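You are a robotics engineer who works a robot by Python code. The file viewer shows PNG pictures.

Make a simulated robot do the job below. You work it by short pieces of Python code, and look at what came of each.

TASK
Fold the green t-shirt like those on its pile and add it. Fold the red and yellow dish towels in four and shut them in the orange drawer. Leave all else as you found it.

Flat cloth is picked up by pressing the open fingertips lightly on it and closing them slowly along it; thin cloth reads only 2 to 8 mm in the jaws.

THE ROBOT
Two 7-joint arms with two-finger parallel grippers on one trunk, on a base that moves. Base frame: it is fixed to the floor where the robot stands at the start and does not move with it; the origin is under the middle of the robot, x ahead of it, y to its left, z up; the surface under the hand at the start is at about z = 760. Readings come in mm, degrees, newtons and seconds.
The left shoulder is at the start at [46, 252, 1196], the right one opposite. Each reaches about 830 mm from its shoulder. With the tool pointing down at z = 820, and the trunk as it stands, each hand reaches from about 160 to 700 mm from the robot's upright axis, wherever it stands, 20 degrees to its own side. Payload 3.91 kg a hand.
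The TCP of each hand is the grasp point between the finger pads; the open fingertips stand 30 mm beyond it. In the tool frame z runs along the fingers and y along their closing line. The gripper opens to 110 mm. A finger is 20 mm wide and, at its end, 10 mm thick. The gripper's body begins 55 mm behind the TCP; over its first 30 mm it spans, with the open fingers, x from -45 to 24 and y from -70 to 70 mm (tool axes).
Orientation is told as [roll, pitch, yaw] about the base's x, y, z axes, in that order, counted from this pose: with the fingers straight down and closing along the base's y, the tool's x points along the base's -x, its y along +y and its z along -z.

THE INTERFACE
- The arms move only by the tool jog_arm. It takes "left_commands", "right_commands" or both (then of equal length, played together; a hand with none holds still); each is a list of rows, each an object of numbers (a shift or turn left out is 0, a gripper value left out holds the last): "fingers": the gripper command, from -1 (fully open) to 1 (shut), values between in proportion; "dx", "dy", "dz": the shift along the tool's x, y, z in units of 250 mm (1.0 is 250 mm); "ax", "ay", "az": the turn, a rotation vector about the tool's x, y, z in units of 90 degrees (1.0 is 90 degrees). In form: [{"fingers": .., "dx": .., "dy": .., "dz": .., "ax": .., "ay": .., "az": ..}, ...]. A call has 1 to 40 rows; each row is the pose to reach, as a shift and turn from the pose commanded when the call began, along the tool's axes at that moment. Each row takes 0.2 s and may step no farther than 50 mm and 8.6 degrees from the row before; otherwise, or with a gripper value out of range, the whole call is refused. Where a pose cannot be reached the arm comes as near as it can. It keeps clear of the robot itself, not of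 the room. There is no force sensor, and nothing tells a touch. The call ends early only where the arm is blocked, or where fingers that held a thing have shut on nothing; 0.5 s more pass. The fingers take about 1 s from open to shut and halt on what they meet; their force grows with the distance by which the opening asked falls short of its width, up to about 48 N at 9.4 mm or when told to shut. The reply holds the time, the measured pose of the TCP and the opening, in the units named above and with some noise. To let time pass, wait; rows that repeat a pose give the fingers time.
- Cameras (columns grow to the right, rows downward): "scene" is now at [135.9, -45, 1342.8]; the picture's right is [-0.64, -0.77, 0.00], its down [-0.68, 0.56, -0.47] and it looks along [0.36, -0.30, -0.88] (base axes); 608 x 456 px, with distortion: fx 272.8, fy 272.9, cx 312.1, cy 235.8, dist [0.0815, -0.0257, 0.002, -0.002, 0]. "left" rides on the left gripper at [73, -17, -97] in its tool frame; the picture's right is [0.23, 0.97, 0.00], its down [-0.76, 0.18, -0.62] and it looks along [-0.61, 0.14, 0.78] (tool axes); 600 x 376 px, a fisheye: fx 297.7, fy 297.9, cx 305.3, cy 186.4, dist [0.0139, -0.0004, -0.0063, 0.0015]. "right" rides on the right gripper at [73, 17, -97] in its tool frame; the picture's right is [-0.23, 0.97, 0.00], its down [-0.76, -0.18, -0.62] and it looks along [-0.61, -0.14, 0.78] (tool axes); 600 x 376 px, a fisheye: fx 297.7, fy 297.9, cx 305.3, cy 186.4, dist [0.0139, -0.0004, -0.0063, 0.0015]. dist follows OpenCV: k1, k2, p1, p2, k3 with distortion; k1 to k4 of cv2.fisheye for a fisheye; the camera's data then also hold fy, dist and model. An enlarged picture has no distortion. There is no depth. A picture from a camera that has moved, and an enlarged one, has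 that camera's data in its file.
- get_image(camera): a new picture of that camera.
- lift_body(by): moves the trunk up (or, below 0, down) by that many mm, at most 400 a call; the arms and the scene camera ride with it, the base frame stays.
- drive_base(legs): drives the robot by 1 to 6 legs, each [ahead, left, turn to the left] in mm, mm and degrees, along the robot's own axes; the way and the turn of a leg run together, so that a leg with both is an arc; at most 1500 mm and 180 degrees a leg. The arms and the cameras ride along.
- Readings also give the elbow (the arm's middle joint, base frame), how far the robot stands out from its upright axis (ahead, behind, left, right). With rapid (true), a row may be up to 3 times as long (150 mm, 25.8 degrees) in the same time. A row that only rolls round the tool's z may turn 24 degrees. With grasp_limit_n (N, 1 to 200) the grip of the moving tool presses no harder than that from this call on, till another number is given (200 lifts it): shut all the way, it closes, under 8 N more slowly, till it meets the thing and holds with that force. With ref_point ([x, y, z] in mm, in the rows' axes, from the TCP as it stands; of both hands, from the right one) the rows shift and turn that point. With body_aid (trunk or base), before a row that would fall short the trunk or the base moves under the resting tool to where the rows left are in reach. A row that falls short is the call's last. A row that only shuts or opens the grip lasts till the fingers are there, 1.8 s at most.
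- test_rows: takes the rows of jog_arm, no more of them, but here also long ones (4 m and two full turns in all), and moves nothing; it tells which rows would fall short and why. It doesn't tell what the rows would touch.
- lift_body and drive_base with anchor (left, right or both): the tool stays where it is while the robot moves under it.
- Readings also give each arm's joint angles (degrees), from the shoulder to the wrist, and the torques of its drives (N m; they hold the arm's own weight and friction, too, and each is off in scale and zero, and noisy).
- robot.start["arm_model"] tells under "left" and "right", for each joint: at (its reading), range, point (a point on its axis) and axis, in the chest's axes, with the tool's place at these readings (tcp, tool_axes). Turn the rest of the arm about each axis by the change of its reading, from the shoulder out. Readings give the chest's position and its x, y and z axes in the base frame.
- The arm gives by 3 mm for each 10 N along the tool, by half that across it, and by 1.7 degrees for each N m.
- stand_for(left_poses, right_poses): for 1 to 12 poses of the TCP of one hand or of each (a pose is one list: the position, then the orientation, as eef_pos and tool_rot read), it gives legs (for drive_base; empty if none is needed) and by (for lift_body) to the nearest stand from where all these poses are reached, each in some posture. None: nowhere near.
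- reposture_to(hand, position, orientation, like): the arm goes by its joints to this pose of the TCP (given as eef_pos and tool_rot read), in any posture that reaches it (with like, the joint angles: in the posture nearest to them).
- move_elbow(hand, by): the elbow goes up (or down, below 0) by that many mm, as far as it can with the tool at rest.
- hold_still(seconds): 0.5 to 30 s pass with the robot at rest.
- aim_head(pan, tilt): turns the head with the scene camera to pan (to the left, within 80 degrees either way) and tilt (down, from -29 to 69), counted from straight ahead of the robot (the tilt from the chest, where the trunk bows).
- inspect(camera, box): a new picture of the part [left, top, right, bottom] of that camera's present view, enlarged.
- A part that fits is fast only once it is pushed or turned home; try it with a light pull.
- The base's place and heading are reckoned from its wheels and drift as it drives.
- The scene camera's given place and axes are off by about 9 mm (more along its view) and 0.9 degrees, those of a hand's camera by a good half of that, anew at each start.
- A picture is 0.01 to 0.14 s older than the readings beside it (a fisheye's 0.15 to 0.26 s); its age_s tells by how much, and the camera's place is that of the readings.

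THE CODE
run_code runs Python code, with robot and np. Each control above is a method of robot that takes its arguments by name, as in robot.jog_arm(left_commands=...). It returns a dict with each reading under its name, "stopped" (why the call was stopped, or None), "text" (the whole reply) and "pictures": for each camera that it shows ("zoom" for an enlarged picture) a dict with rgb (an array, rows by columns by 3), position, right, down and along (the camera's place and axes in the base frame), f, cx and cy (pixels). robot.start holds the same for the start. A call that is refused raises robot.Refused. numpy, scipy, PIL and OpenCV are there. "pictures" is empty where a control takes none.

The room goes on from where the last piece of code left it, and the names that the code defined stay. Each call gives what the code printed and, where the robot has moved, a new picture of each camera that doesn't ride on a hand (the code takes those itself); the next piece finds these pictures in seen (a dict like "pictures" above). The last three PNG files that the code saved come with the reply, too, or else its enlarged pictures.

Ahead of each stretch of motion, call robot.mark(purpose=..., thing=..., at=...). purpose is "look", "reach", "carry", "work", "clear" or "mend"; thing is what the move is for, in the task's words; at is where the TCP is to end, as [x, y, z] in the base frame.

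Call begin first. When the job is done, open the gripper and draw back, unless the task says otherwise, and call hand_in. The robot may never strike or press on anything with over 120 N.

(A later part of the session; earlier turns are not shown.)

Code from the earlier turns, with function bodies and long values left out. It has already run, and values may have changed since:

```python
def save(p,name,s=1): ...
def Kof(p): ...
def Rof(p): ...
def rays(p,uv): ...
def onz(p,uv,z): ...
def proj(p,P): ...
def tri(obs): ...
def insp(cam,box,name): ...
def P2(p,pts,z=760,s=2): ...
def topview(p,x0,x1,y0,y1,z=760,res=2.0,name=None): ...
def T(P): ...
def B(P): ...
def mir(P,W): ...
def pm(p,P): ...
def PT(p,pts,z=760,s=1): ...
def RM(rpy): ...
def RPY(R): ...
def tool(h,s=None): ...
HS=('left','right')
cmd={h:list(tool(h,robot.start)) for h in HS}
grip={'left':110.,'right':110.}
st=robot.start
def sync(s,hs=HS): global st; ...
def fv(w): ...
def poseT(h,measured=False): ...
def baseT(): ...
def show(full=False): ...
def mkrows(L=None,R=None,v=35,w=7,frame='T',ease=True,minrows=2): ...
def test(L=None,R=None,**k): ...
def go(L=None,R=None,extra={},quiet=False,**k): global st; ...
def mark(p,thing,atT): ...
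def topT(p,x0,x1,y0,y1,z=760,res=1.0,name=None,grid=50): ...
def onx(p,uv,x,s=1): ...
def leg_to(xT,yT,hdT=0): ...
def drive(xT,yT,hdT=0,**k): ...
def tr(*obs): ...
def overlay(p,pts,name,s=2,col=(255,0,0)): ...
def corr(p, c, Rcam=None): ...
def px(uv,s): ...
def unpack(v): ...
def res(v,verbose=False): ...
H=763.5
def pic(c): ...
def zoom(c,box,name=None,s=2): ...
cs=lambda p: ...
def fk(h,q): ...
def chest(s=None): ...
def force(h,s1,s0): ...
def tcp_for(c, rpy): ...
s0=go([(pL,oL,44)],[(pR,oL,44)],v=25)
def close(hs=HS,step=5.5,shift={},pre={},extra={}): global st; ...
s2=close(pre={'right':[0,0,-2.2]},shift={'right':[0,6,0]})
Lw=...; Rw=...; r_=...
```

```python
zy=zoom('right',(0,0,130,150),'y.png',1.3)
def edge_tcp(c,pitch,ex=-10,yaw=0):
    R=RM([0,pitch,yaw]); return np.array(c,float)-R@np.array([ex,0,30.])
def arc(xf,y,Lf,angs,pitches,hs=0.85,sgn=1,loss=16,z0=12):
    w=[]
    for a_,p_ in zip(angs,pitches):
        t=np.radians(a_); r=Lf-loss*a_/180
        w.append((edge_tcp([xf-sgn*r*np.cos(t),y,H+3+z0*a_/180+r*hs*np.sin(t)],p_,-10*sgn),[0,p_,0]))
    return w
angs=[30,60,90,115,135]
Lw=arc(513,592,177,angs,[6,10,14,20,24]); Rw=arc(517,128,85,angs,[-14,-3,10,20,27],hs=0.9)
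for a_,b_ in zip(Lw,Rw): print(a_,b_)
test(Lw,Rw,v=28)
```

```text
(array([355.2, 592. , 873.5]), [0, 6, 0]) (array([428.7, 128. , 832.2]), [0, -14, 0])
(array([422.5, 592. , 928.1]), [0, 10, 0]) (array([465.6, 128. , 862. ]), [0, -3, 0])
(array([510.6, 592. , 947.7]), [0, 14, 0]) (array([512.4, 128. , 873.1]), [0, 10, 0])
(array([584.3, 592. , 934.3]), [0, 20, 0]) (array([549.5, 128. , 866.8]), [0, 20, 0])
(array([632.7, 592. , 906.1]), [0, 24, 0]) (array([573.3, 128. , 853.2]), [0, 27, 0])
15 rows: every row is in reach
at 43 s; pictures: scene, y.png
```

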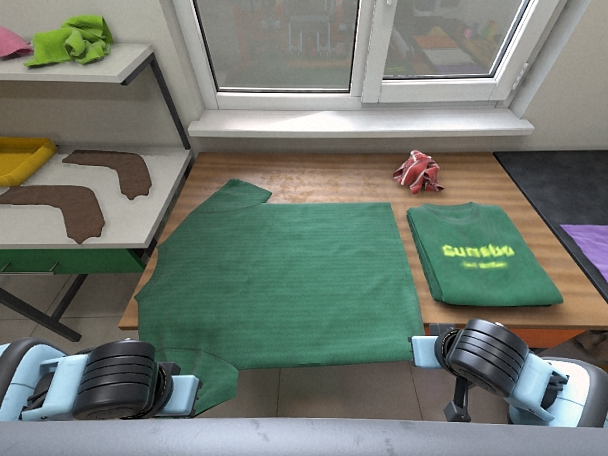

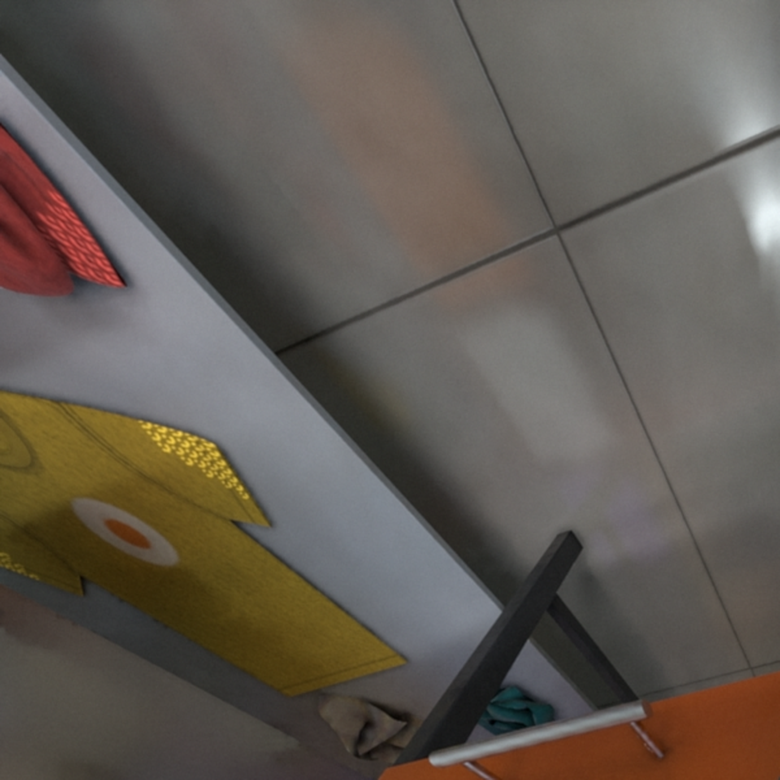

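```python
mark('work','the green t-shirt',[688,592,808])
go(Lw,Rw,v=28)
keep={h:[cmd[h][0].copy(),cmd[h][1].copy()] for h in HS}
s=drive(285,362,0,anchor='both'); print(s['text'][-200:]); print(st['stands out'])
robot.aim_head(pan=0,tilt=58)
Sp=pic('scene'); topT(Sp,400,1120,-100,850,H+2,name='t.png'); save(pic('left'),'l.png',1.5); save(pic('right'),'r.png',1.5)
```

```text
l T [631.9 590.7 906.7] [ 0.1 23.8 -0. ] err [-0.8 -1.3  0.6] w 3.2 elb [ 431.1  721.2 1114.2]
r T [572.9 126.2 853. ] [ 0.5 26.9  0.1] err [-0.5 -1.8 -0.2] w 2.9 elb [ 395.   -29.8 1065.1]
base (array([ 78. , 359.6]), np.float64(-1.3000000000000007)) chest [ 104.3  355.6 1203.3] clock 46.2 stopped None
l T [632.  590.  906.5] [-0.  24.2  0.1] err [0. 0. 0.] w 3.2 elb [ 540.5  848.3 1089.9]
r T [572.6 126.1 852.8] [ 0.2 27.   0.2] err [0. 0. 0.] w 2.9 elb [ 503.8 -139.5 1049.9]
base (array([283.9, 360.9]), np.float64(0.09999999999999787)) chest [ 311.9  358.9 1202.2] clock 51.4 stopped None
]
stands out: [490.0, 280.0, 560.0, 570.0]
chest position: [426.2, 210.7, 1202.2]
chest axes: [[0.8668, -0.3595, -0.3455], [0.3831, 0.9237, 0.0], [0.3191, -0.1323, 0.9384]]
head pan, tilt: [0.0, 50.0]
[490.0, 280.0, 560.0, 570.0]
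at 53 s; pictures: scene, t.png, l.png, r.png
```

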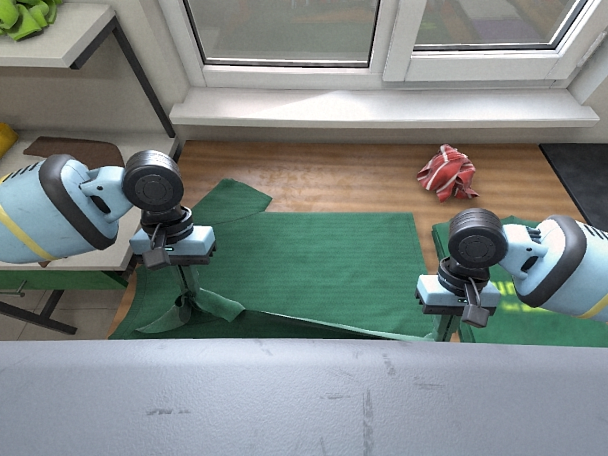

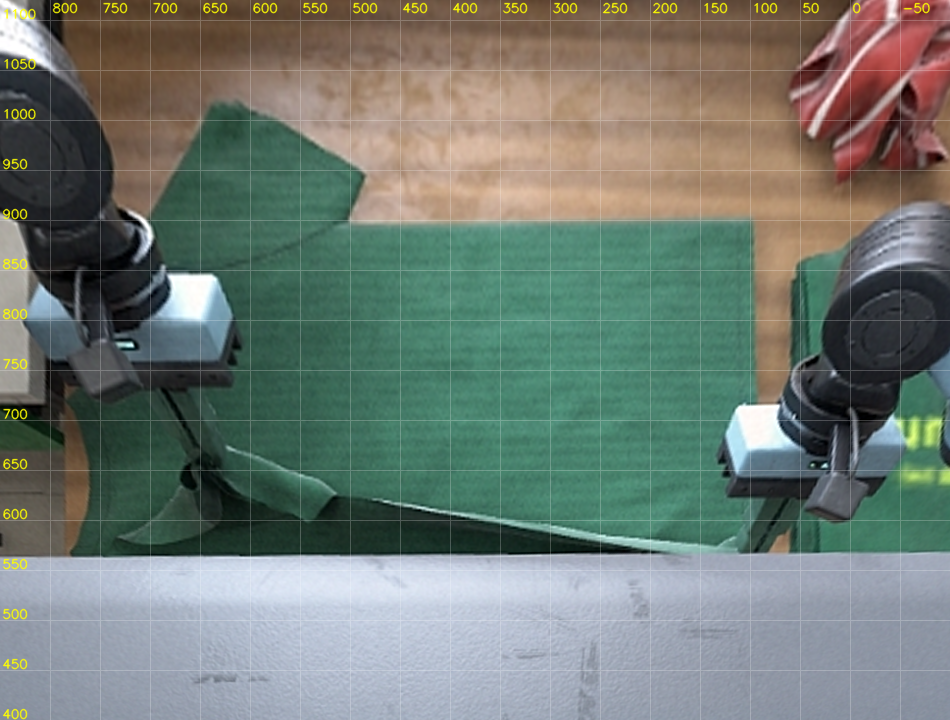

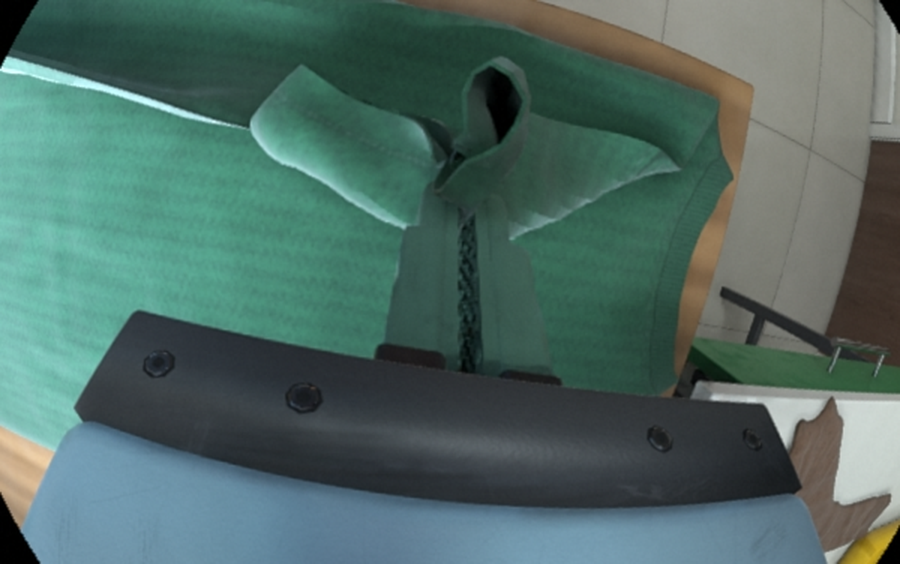

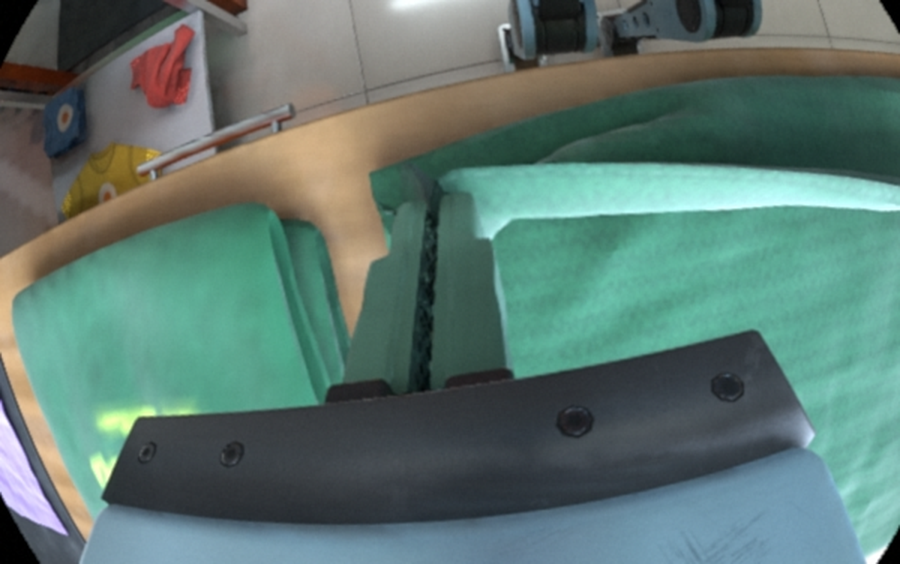

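```python
Lw=arc(513,592,177,[158,180],[42,58],loss=10,z0=14); Rw=arc(517,126,85,[158,180],[42,55],hs=0.9,loss=10,z0=12)
print(Lw,Rw)
r_=test(Lw,Rw,v=22)
if 'every row' in r_['text']:
    go(Lw,Rw,v=22); show(True)
    Sp=pic('scene'); Lp=pic('left'); Rp=pic('right'); topT(Sp,400,1120,-100,850,H+2,name='t.png'); save(Lp,'l.png',1.5); save(Rp,'r.png',1.5)
```

```text
[(array([681.6, 592. , 861.3]), [0, 42, 0]), (array([700.1, 592. , 804.9]), [0, 58, 0])] [(array([600.3, 126. , 831.7]), [0, 42, 0]), (array([610.8, 126. , 803.9]), [0, 55, 0])]
8 rows: every row is in reach
l T [699.8 592.1 805.1] [ 0.1 58.2  0.1] err [-0.3  0.1  0.2] w 3.2 elb [ 620.6  706.2 1060.9]
r T [611.  126.2 803.6] [ 0.3 54.8  0.4] err [ 0.2  0.2 -0.3] w 2.9 elb [ 570.2  -72.6 1045. ]
base (array([283.9, 360.9]), np.float64(0.09999999999999787)) chest [ 312.2  358.8 1202.2] clock 54.7 stopped None
l T [699.8 592.1 805.1] [ 0.1 58.2  0.1] err [-0.3  0.1  0.2] w 3.2 elb [ 620.6  706.2 1060.9]
   q [86.7, 21.5, -102.6, 50.0, 114.5, -111.1, 29.4] tau [19.79, 1.6, 7.42, 0.97, 0.09, -0.47, 0.1]
r T [611.  126.2 803.6] [ 0.3 54.8  0.4] err [ 0.2  0.2 -0.3] w 2.9 elb [ 570.2  -72.6 1045. ]
   q [78.1, 37.7, -91.4, 83.3, 106.7, -104.3, 47.3] tau [15.25, 2.76, 6.57, 2.83, 0.26, -0.48, 0.14]
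base (array([283.9, 360.9]), np.float64(0.09999999999999787)) chest [ 312.2  358.8 1202.2] clock 54.7 stopped None
at 56 s; pictures: scene, t.png, l.png, r.png
```

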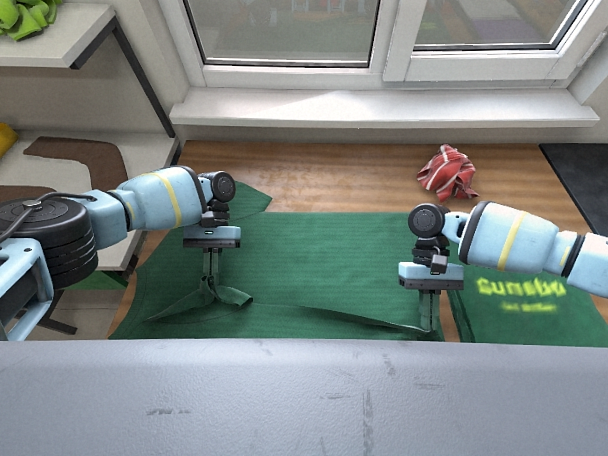

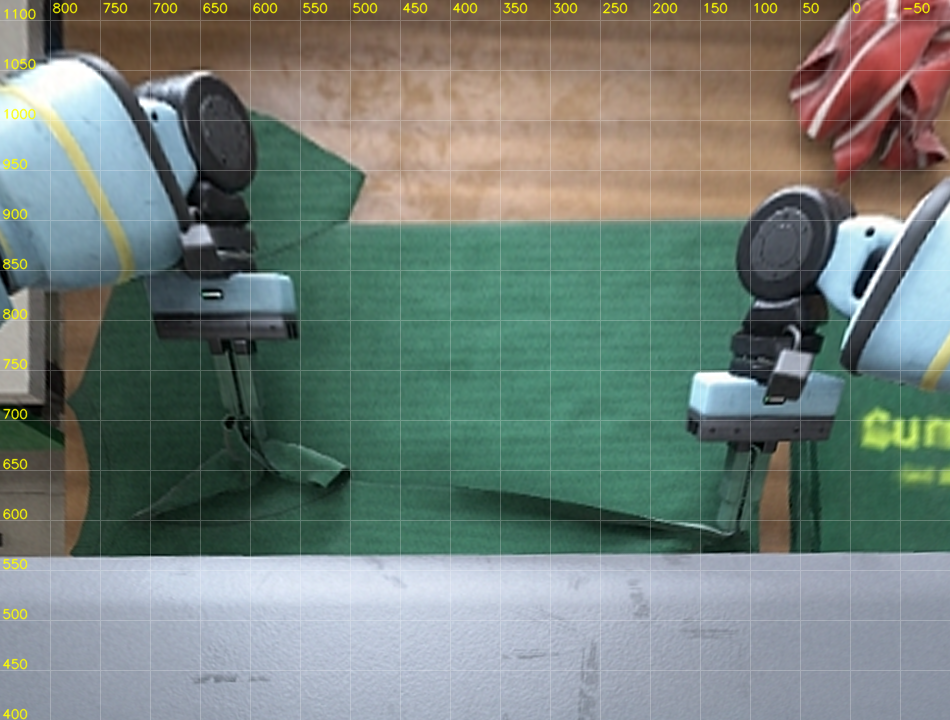

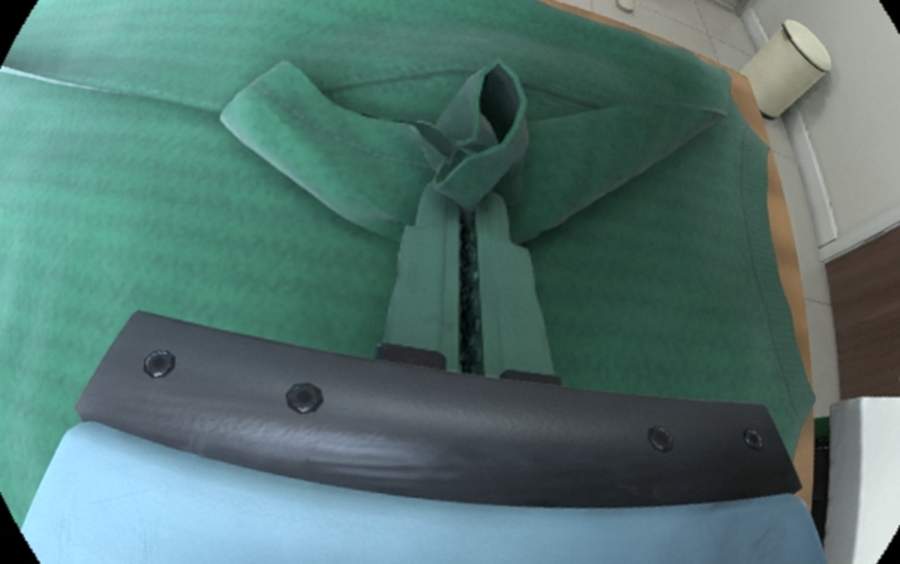

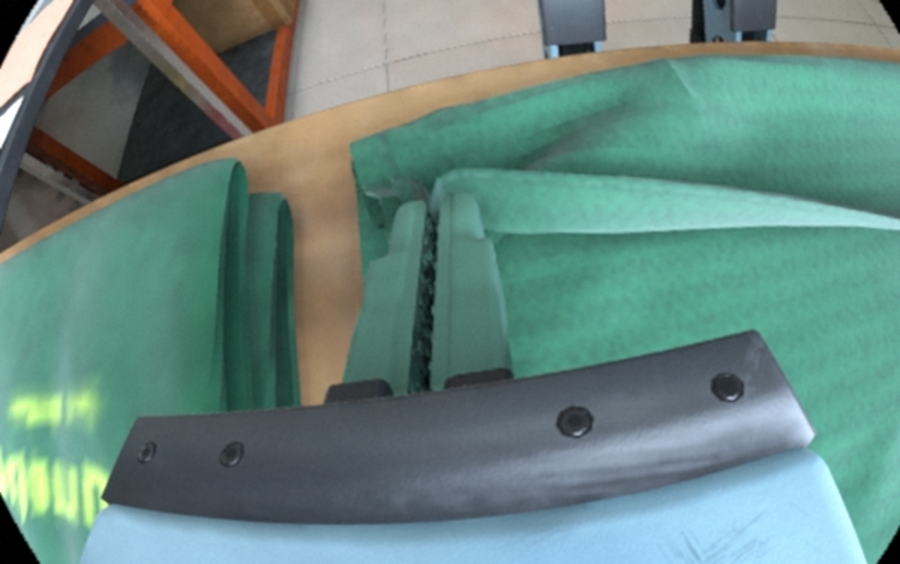

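```python
print('R fold edge',PT(Rp,[(352,145),(450,108),(560,80),(670,58),(850,62)],H+8,1.5))
print('R table edge',PT(Rp,[(300,121),(560,57),(800,44)],H,1.5))
print('L fold edge',PT(Lp,[(545,0),(620,24),(728,70)],H+8,1.5))
print('L collar',PT(Lp,[(768,150),(815,398)],H+3,1.5), 'table',PT(Lp,[(560,0),(745,72)],H,1.5))
topT(Rp,450,750,0,450,H+6,res=0.5,name='r.png'); topT(Lp,450,800,350,820,H+6,res=0.5,name='l.png')
```

```text
R fold edge [[535.   90.2 771.5]
 [528.  133.6 771.5]
 [523.9 181.  771.5]
 [518.7 233.4 771.5]
 [523.6 343.3 771.5]]
R table edge [[505.4  59.4 763.5]
 [503.2 186.4 763.5]
 [504.8 322.1 763.5]]
L fold edge [[513.  627.1 771.5]
 [511.8 675.6 771.5]
 [510.5 760.6 771.5]]
L collar [[566.8 784.3 766.5]
 [719.4 794.5 766.5]] table [[494.9 639.9 763.5]
 [488.7 790.8 763.5]]
at 56 s; pictures: r.png, l.png
```

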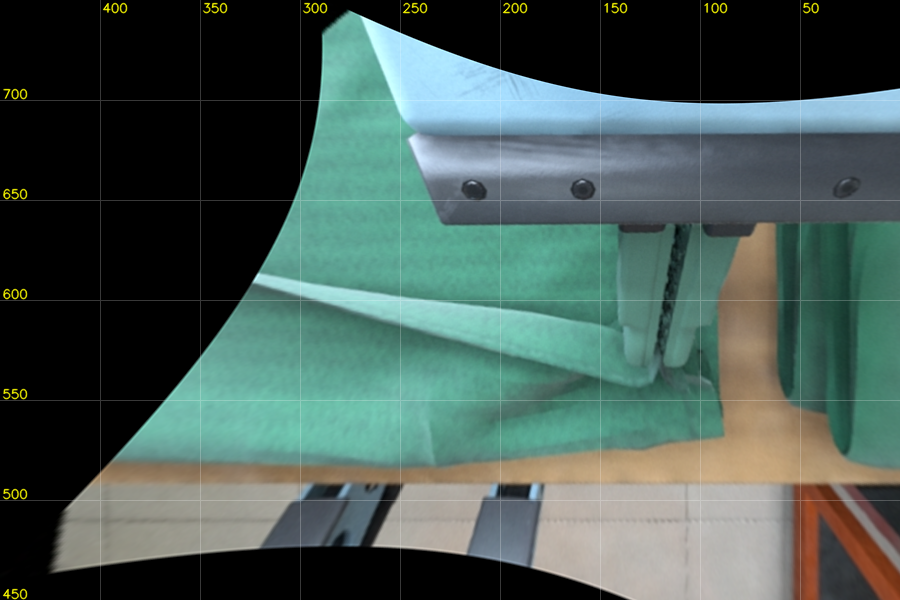

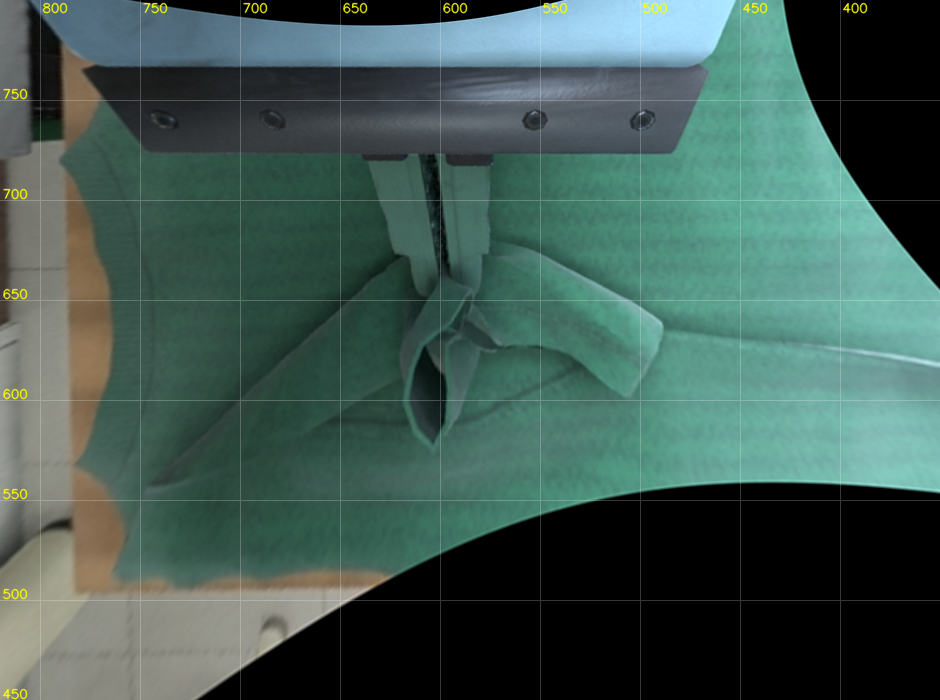

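```python
pl,_=poseT('left');pr,_=poseT('right')
Lw=[(pl+[10,0,2],[0,58,0],0),(pl+[14,0,4],[0,58,0],40),(pl+[40,0,35],[0,45,0],50),(pl+[55,10,95],[0,20,0],50)]
Rw=[(pr+[2,0,0],[0,55,0],0),(pr+[6,0,2],[0,55,0],40),(pr+[35,0,35],[0,42,0],50),(pr+[80,0,95],[0,15,0],50)]
r_=test(Lw,Rw,v=25)
if 'every row' in r_['text']:
    mark('clear','the green t-shirt',Lw[-1][0])
    go(Lw,Rw,v=25)
    Sp=pic('scene'); Lp=pic('left'); Rp=pic('right'); topT(Sp,400,1120,-100,850,H+2,name='t.png'); save(Lp,'l.png',1.5); save(Rp,'r.png',1.5)
```

```text
10 rows: every row is in reach
l T [755.1 601.6 900.3] [ 0.2 19.8  0.1] err [-0.  -0.4  0.4] w 50.2 elb [ 600.   804.9 1153. ]
r T [691.1 126.6 899.4] [-0.1 14.7  0.1] err [0.2 0.6 0.5] w 49.9 elb [ 562.3 -123.6 1119. ]
base (array([283.9, 360.9]), np.float64(0.09999999999999787)) chest [ 312.4  359.  1201.3] clock 58.0 stopped None
at 58 s; pictures: scene, t.png, l.png, r.png
```

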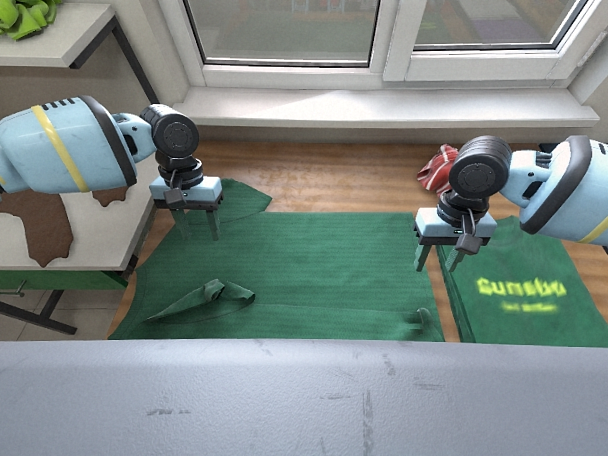

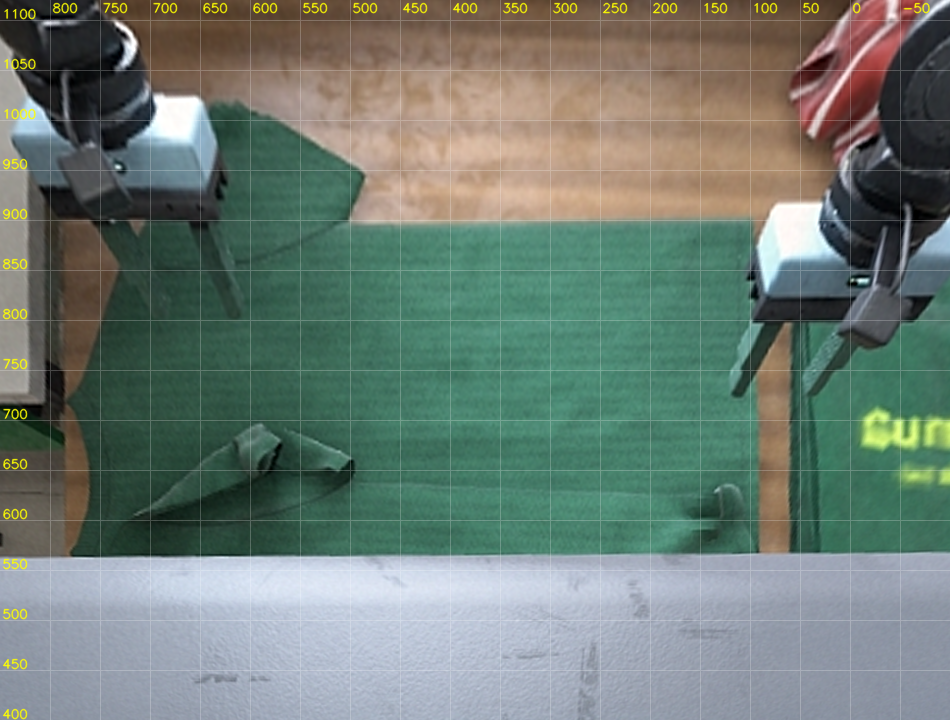

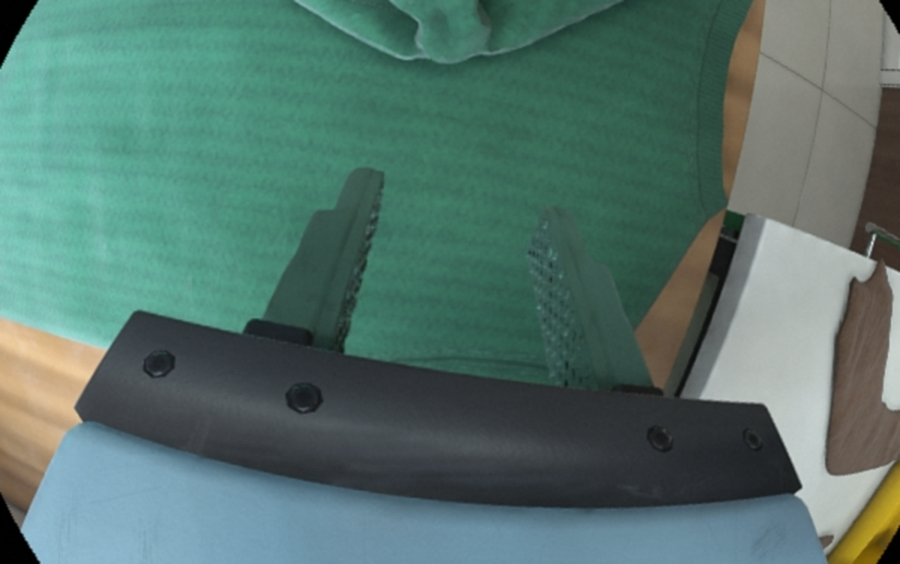

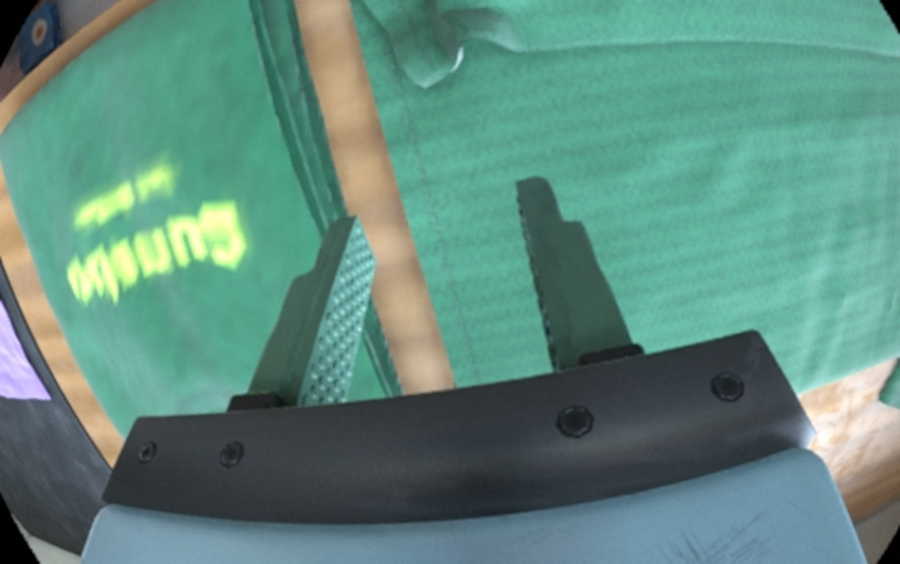

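```python
za=zoom('scene',(135,250,275,345),'a.png'); zb=zoom('scene',(370,280,460,345),'b.png',1.5); zc=zoom('left',(180,0,420,100),'c.png',1.5)
```

```text
at 58 s; pictures: a.png, b.png, c.png
```

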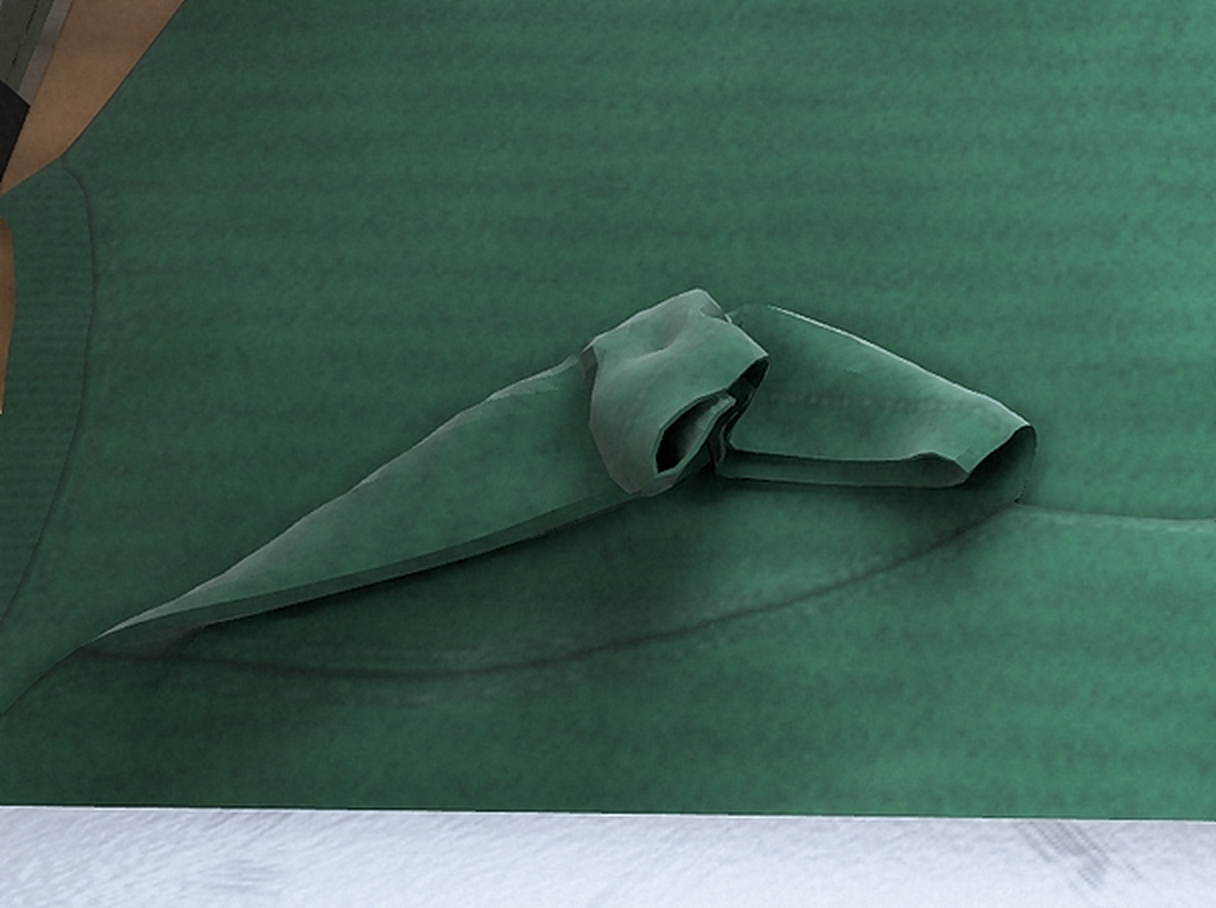

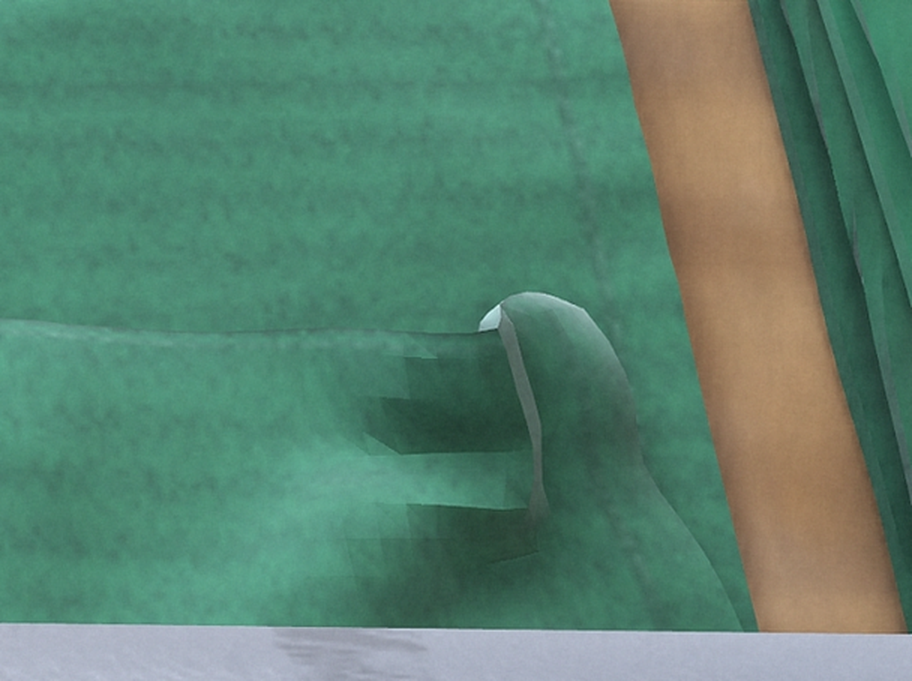

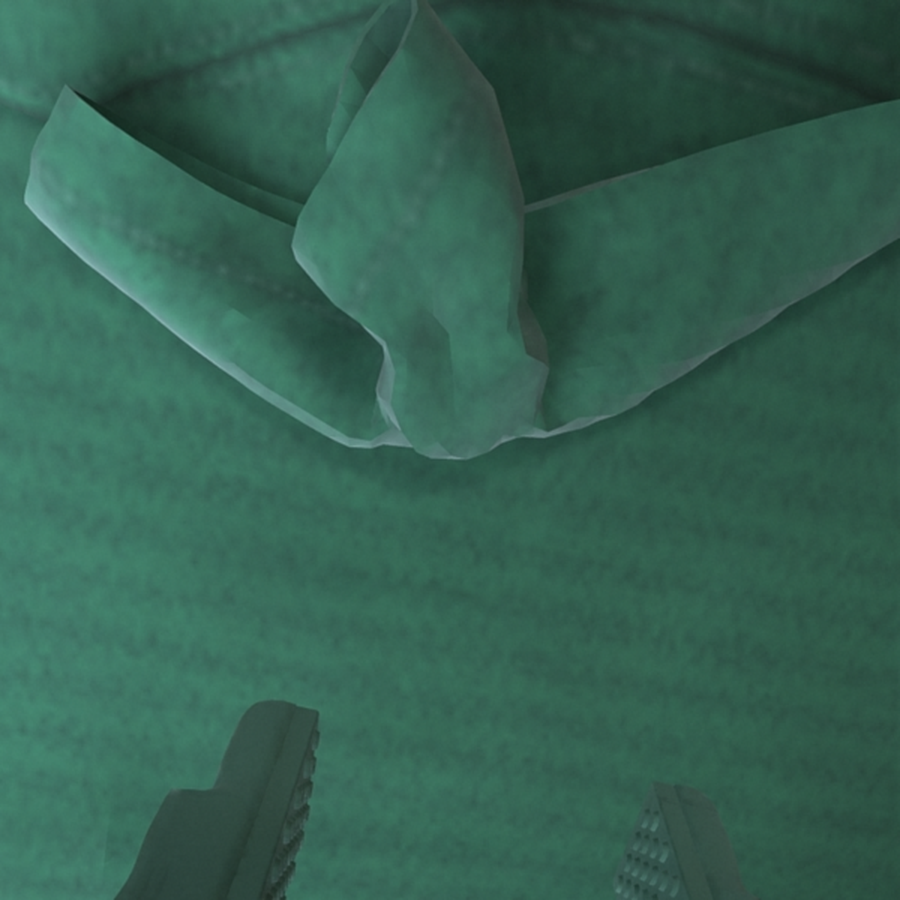

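```python
print('tip',tr((za,(640,495),2),(zc,(415,0),1.5)))
print('cuff mid',tr((za,(768,358),2),(zc,(293,245),1.5)))
print('low corner',tr((za,(970,475),2),(zc,(68,85),1.5)))
print('far top',tr((za,(700,290),2),(zc,(450,458),1.5)))
print('armpit',PT(za,[(1015,505),(85,645)],H+6,2))
print('hem curl',tr((zb,(503,305),1.5),(Rp,(462,45),1.5)),PT(zb,[(540,520),(640,460),(740,630),(0,322),(480,333)],H+8,1.5))
zd=zoom('scene',(180,165,300,235),'a.png'); ze=zoom('scene',(360,190,450,260),'b.png',1)
```

```text
tip (array([623.4, 571.5, 817.7]), [1.4, 1.4])
cuff mid (array([660.4, 553.6, 807.5]), [0.5, 0.5])
low corner (array([639. , 505.2, 788.1]), [0.3, 0.3])
far top (array([687.1, 587. , 781.6]), [4.5, 4.5])
armpit [[638.2 497.3 769.5]
 [599.6 717.7 769.5]]
hem curl (array([620.9, 144.2, 803.1]), [0.5, 0.5]) [[586.2 132.5 771.5]
 [598.7 109.5 771.5]
 [565.3  96.7 771.5]
 [625.4 239.1 771.5]
 [624.8 137.6 771.5]]
at 58 s; pictures: a.png, b.png
```

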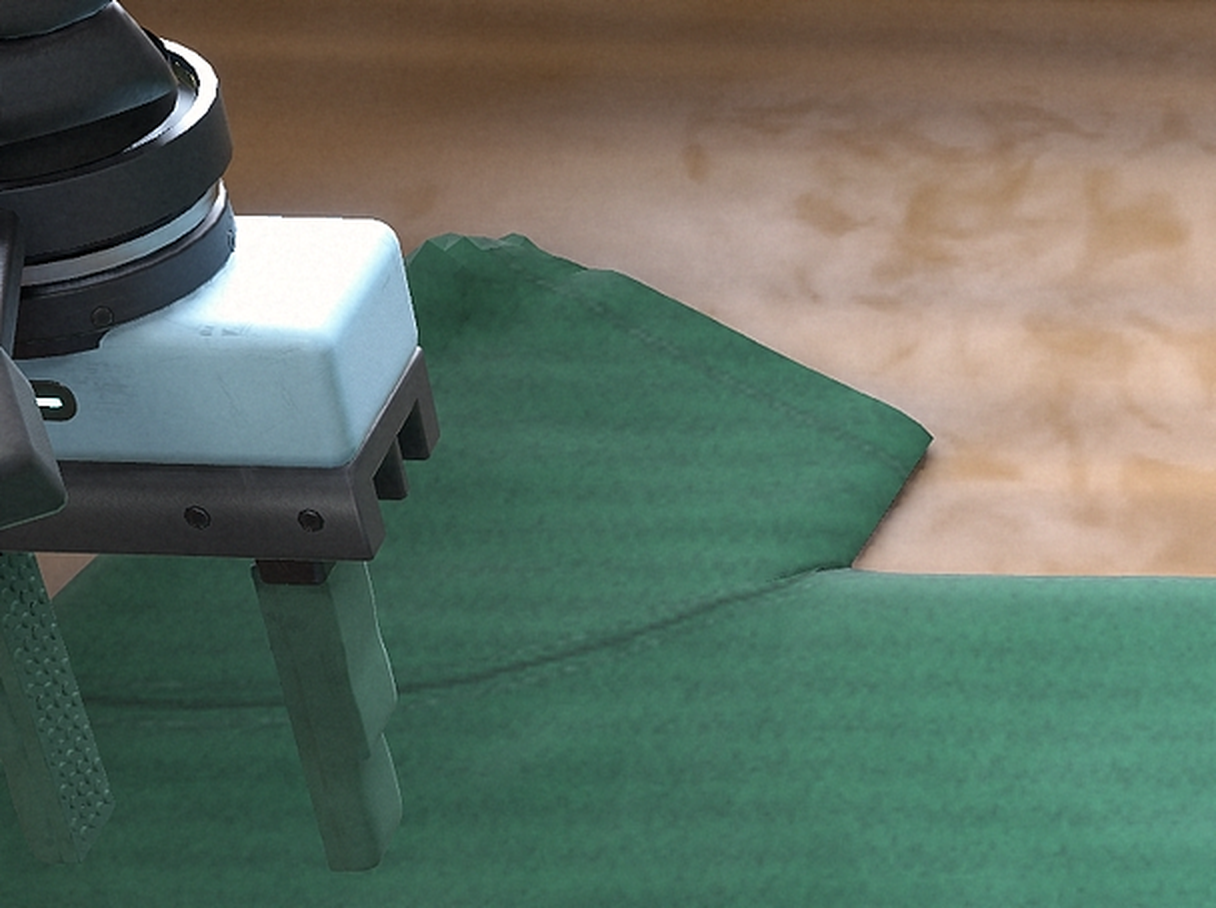

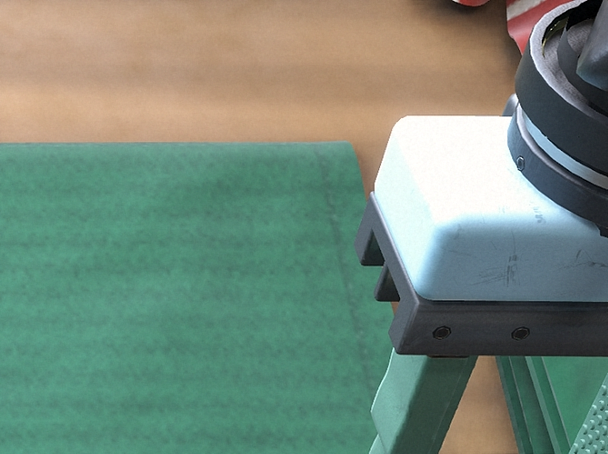

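```python
def tp(c,rpy): return (tcp_for(c,rpy),rpy)
Lw=[(*tp([640,590,865],[0,15,0]),24),(*tp([580,578,830],[0,10,0]),24),(*tp([582,578,777],[0,10,0]),24),(*tp([680,585,776],[0,10,0]),24),(*tp([780,598,773],[0,10,0]),24),(*tp([815,605,850],[0,0,0]),44)]
Rw=[(*tp([640,170,850],[0,5,0]),24),(*tp([612,200,815],[0,0,0]),24),(*tp([610,195,773],[0,0,0]),24),(*tp([611,145,772],[0,0,0]),24),(*tp([614,98,770],[0,0,0]),24),(*tp([680,105,850],[0,-8,0]),44)]
r_=test(Lw,Rw,v=26)
if 'every row' in r_['text']:
    mark('work','the green t-shirt',Lw[-2][0])
    go(Lw,Rw,v=26)
    Sp=pic('scene'); Lp=pic('left'); Rp=pic('right'); za=zoom('scene',(110,200,290,345),'a.png'); save(Lp,'l.png',1.5); save(Rp,'r.png',1.5)
```

```text
23 rows: every row is in reach
l T [815.2 604.9 880.6] [ 0.1  0.  -0. ] err [ 0.2 -0.1  0.6] w 45.1 elb [ 597.9  807.3 1152.1]
r T [686.  105.6 880.9] [-0.1 -8.1  0.1] err [ 0.3  0.6 -0.2] w 44.8 elb [ 516.6 -162.  1121.8]
base (array([283.9, 360.9]), np.float64(0.09999999999999787)) chest [ 312.6  358.9 1200.8] clock 63.1 stopped None
at 63 s; pictures: scene, a.png, l.png, r.png
```

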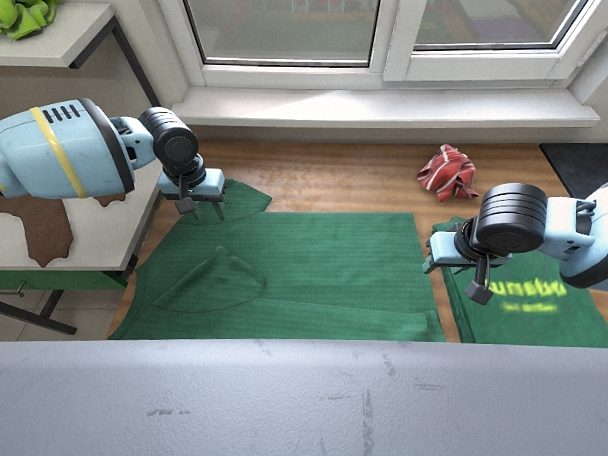

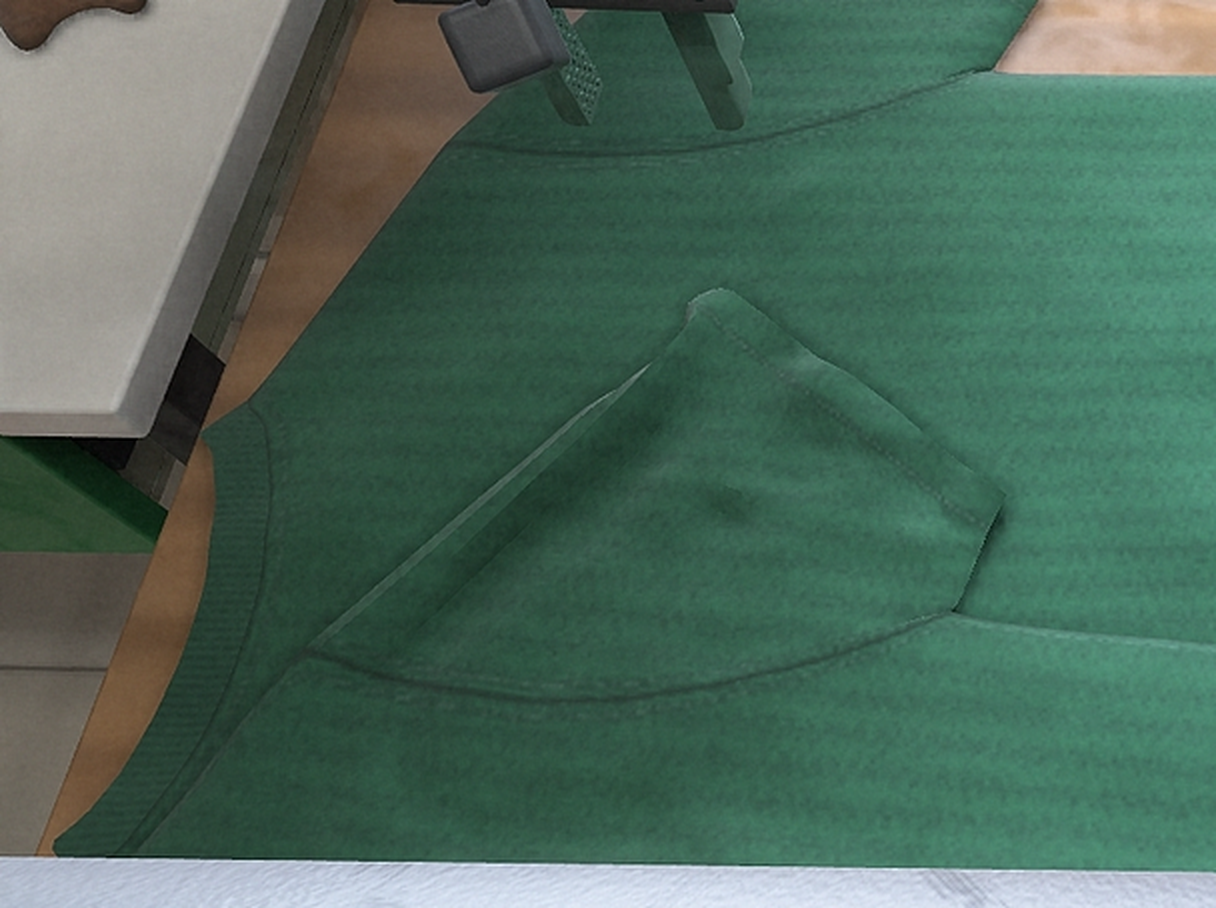

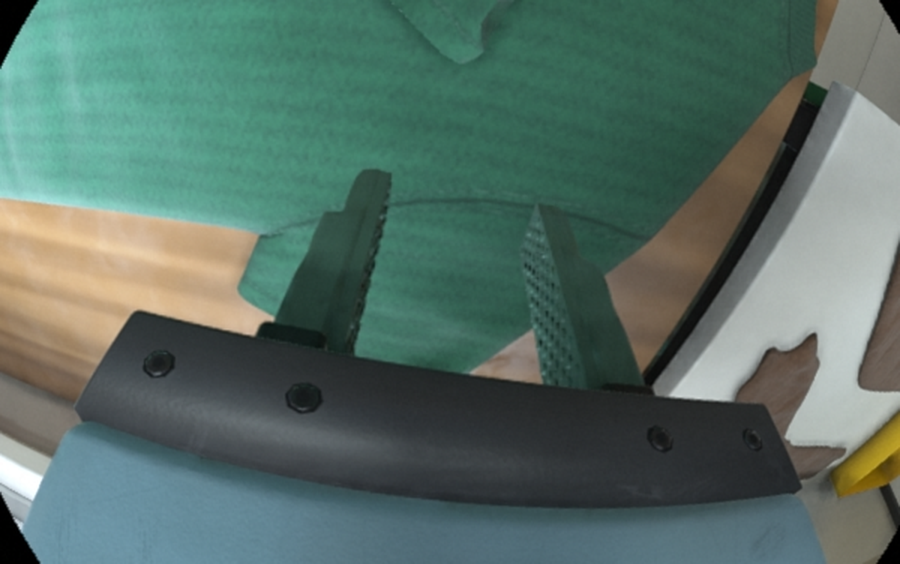

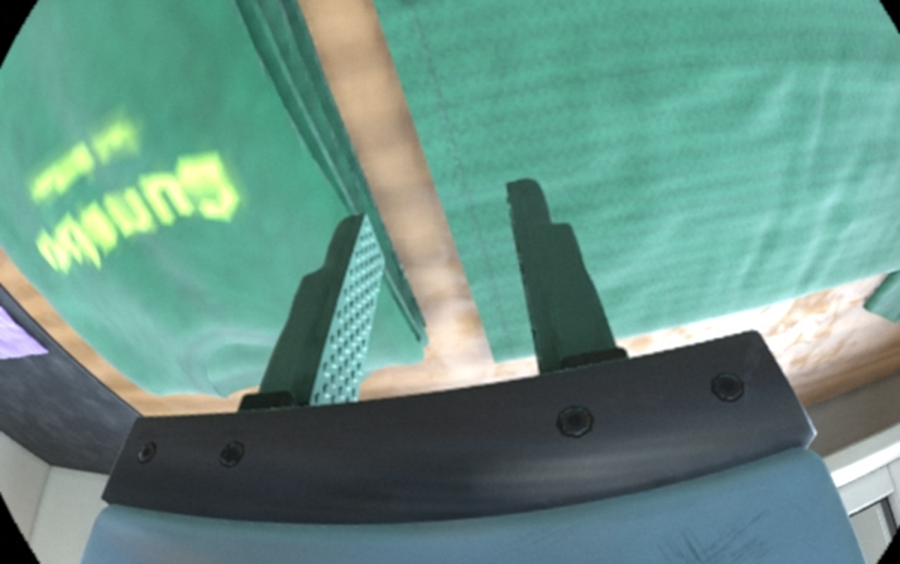

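```python
topT(Sp,540,1080,30,830,H+5,res=0.7,name='t.png')
zb=zoom('scene',(370,280,460,345),'b.png',1.3)
print('near flap',PT(za,[(720,288),(1003,493),(957,611),(308,652)],H+7,2))
print('collar',PT(za,[(203,433),(55,852)],H+3,2),'far armpit, shoulder',PT(za,[(995,70),(445,148)],H+2,2))
print('far sleeve',PT(zd,[(410,255),(440,235),(520,236),(610,270),(932,437),(853,567)],H+5,2),'hem far',PT(ze,[(351,142)],H+2,1))
print('L cam armpit, shoulder',PT(Lp,[(260,235),(653,238),(238,290)],H+2,1.5),'R cam hem',PT(Rp,[(494,362)],H+2,1.5))
for pl_ in (-35,-42):
    test([tp([985,600,768],[0,pl_,0])],[tp([888,128,766],[0,-35,0])])
```

```text
near flap [[782.9 596.5 770.5]
 [696.8 474.2 770.5]
 [651.1 485.8 770.5]
 [632.2 712.7 770.5]]
collar [[717.9 782.8 766.5]
 [564.  777.4 766.5]] far armpit, shoulder [[897.7 500.2 765.5]
 [852.3 728.4 765.5]]
far sleeve [[1006.1  639.6  768.5]
 [1014.1  632.5  768.5]
 [1014.1  609.3  768.5]
 [1001.3  581.2  768.5]
 [ 940.8  482.9  768.5]
 [ 895.5  499.7  768.5]] hem far [[901.5  96.5 765.5]]
L cam armpit, shoulder [[901.5 503.8 765.5]
 [852.  733.5 765.5]
 [949.9 484.8 765.5]] R cam hem [[905.8  96.2 765.5]]
8 rows: every row is in reach
8 rows: every row is in reach
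at 63 s; pictures: scene, t.png, b.png
```

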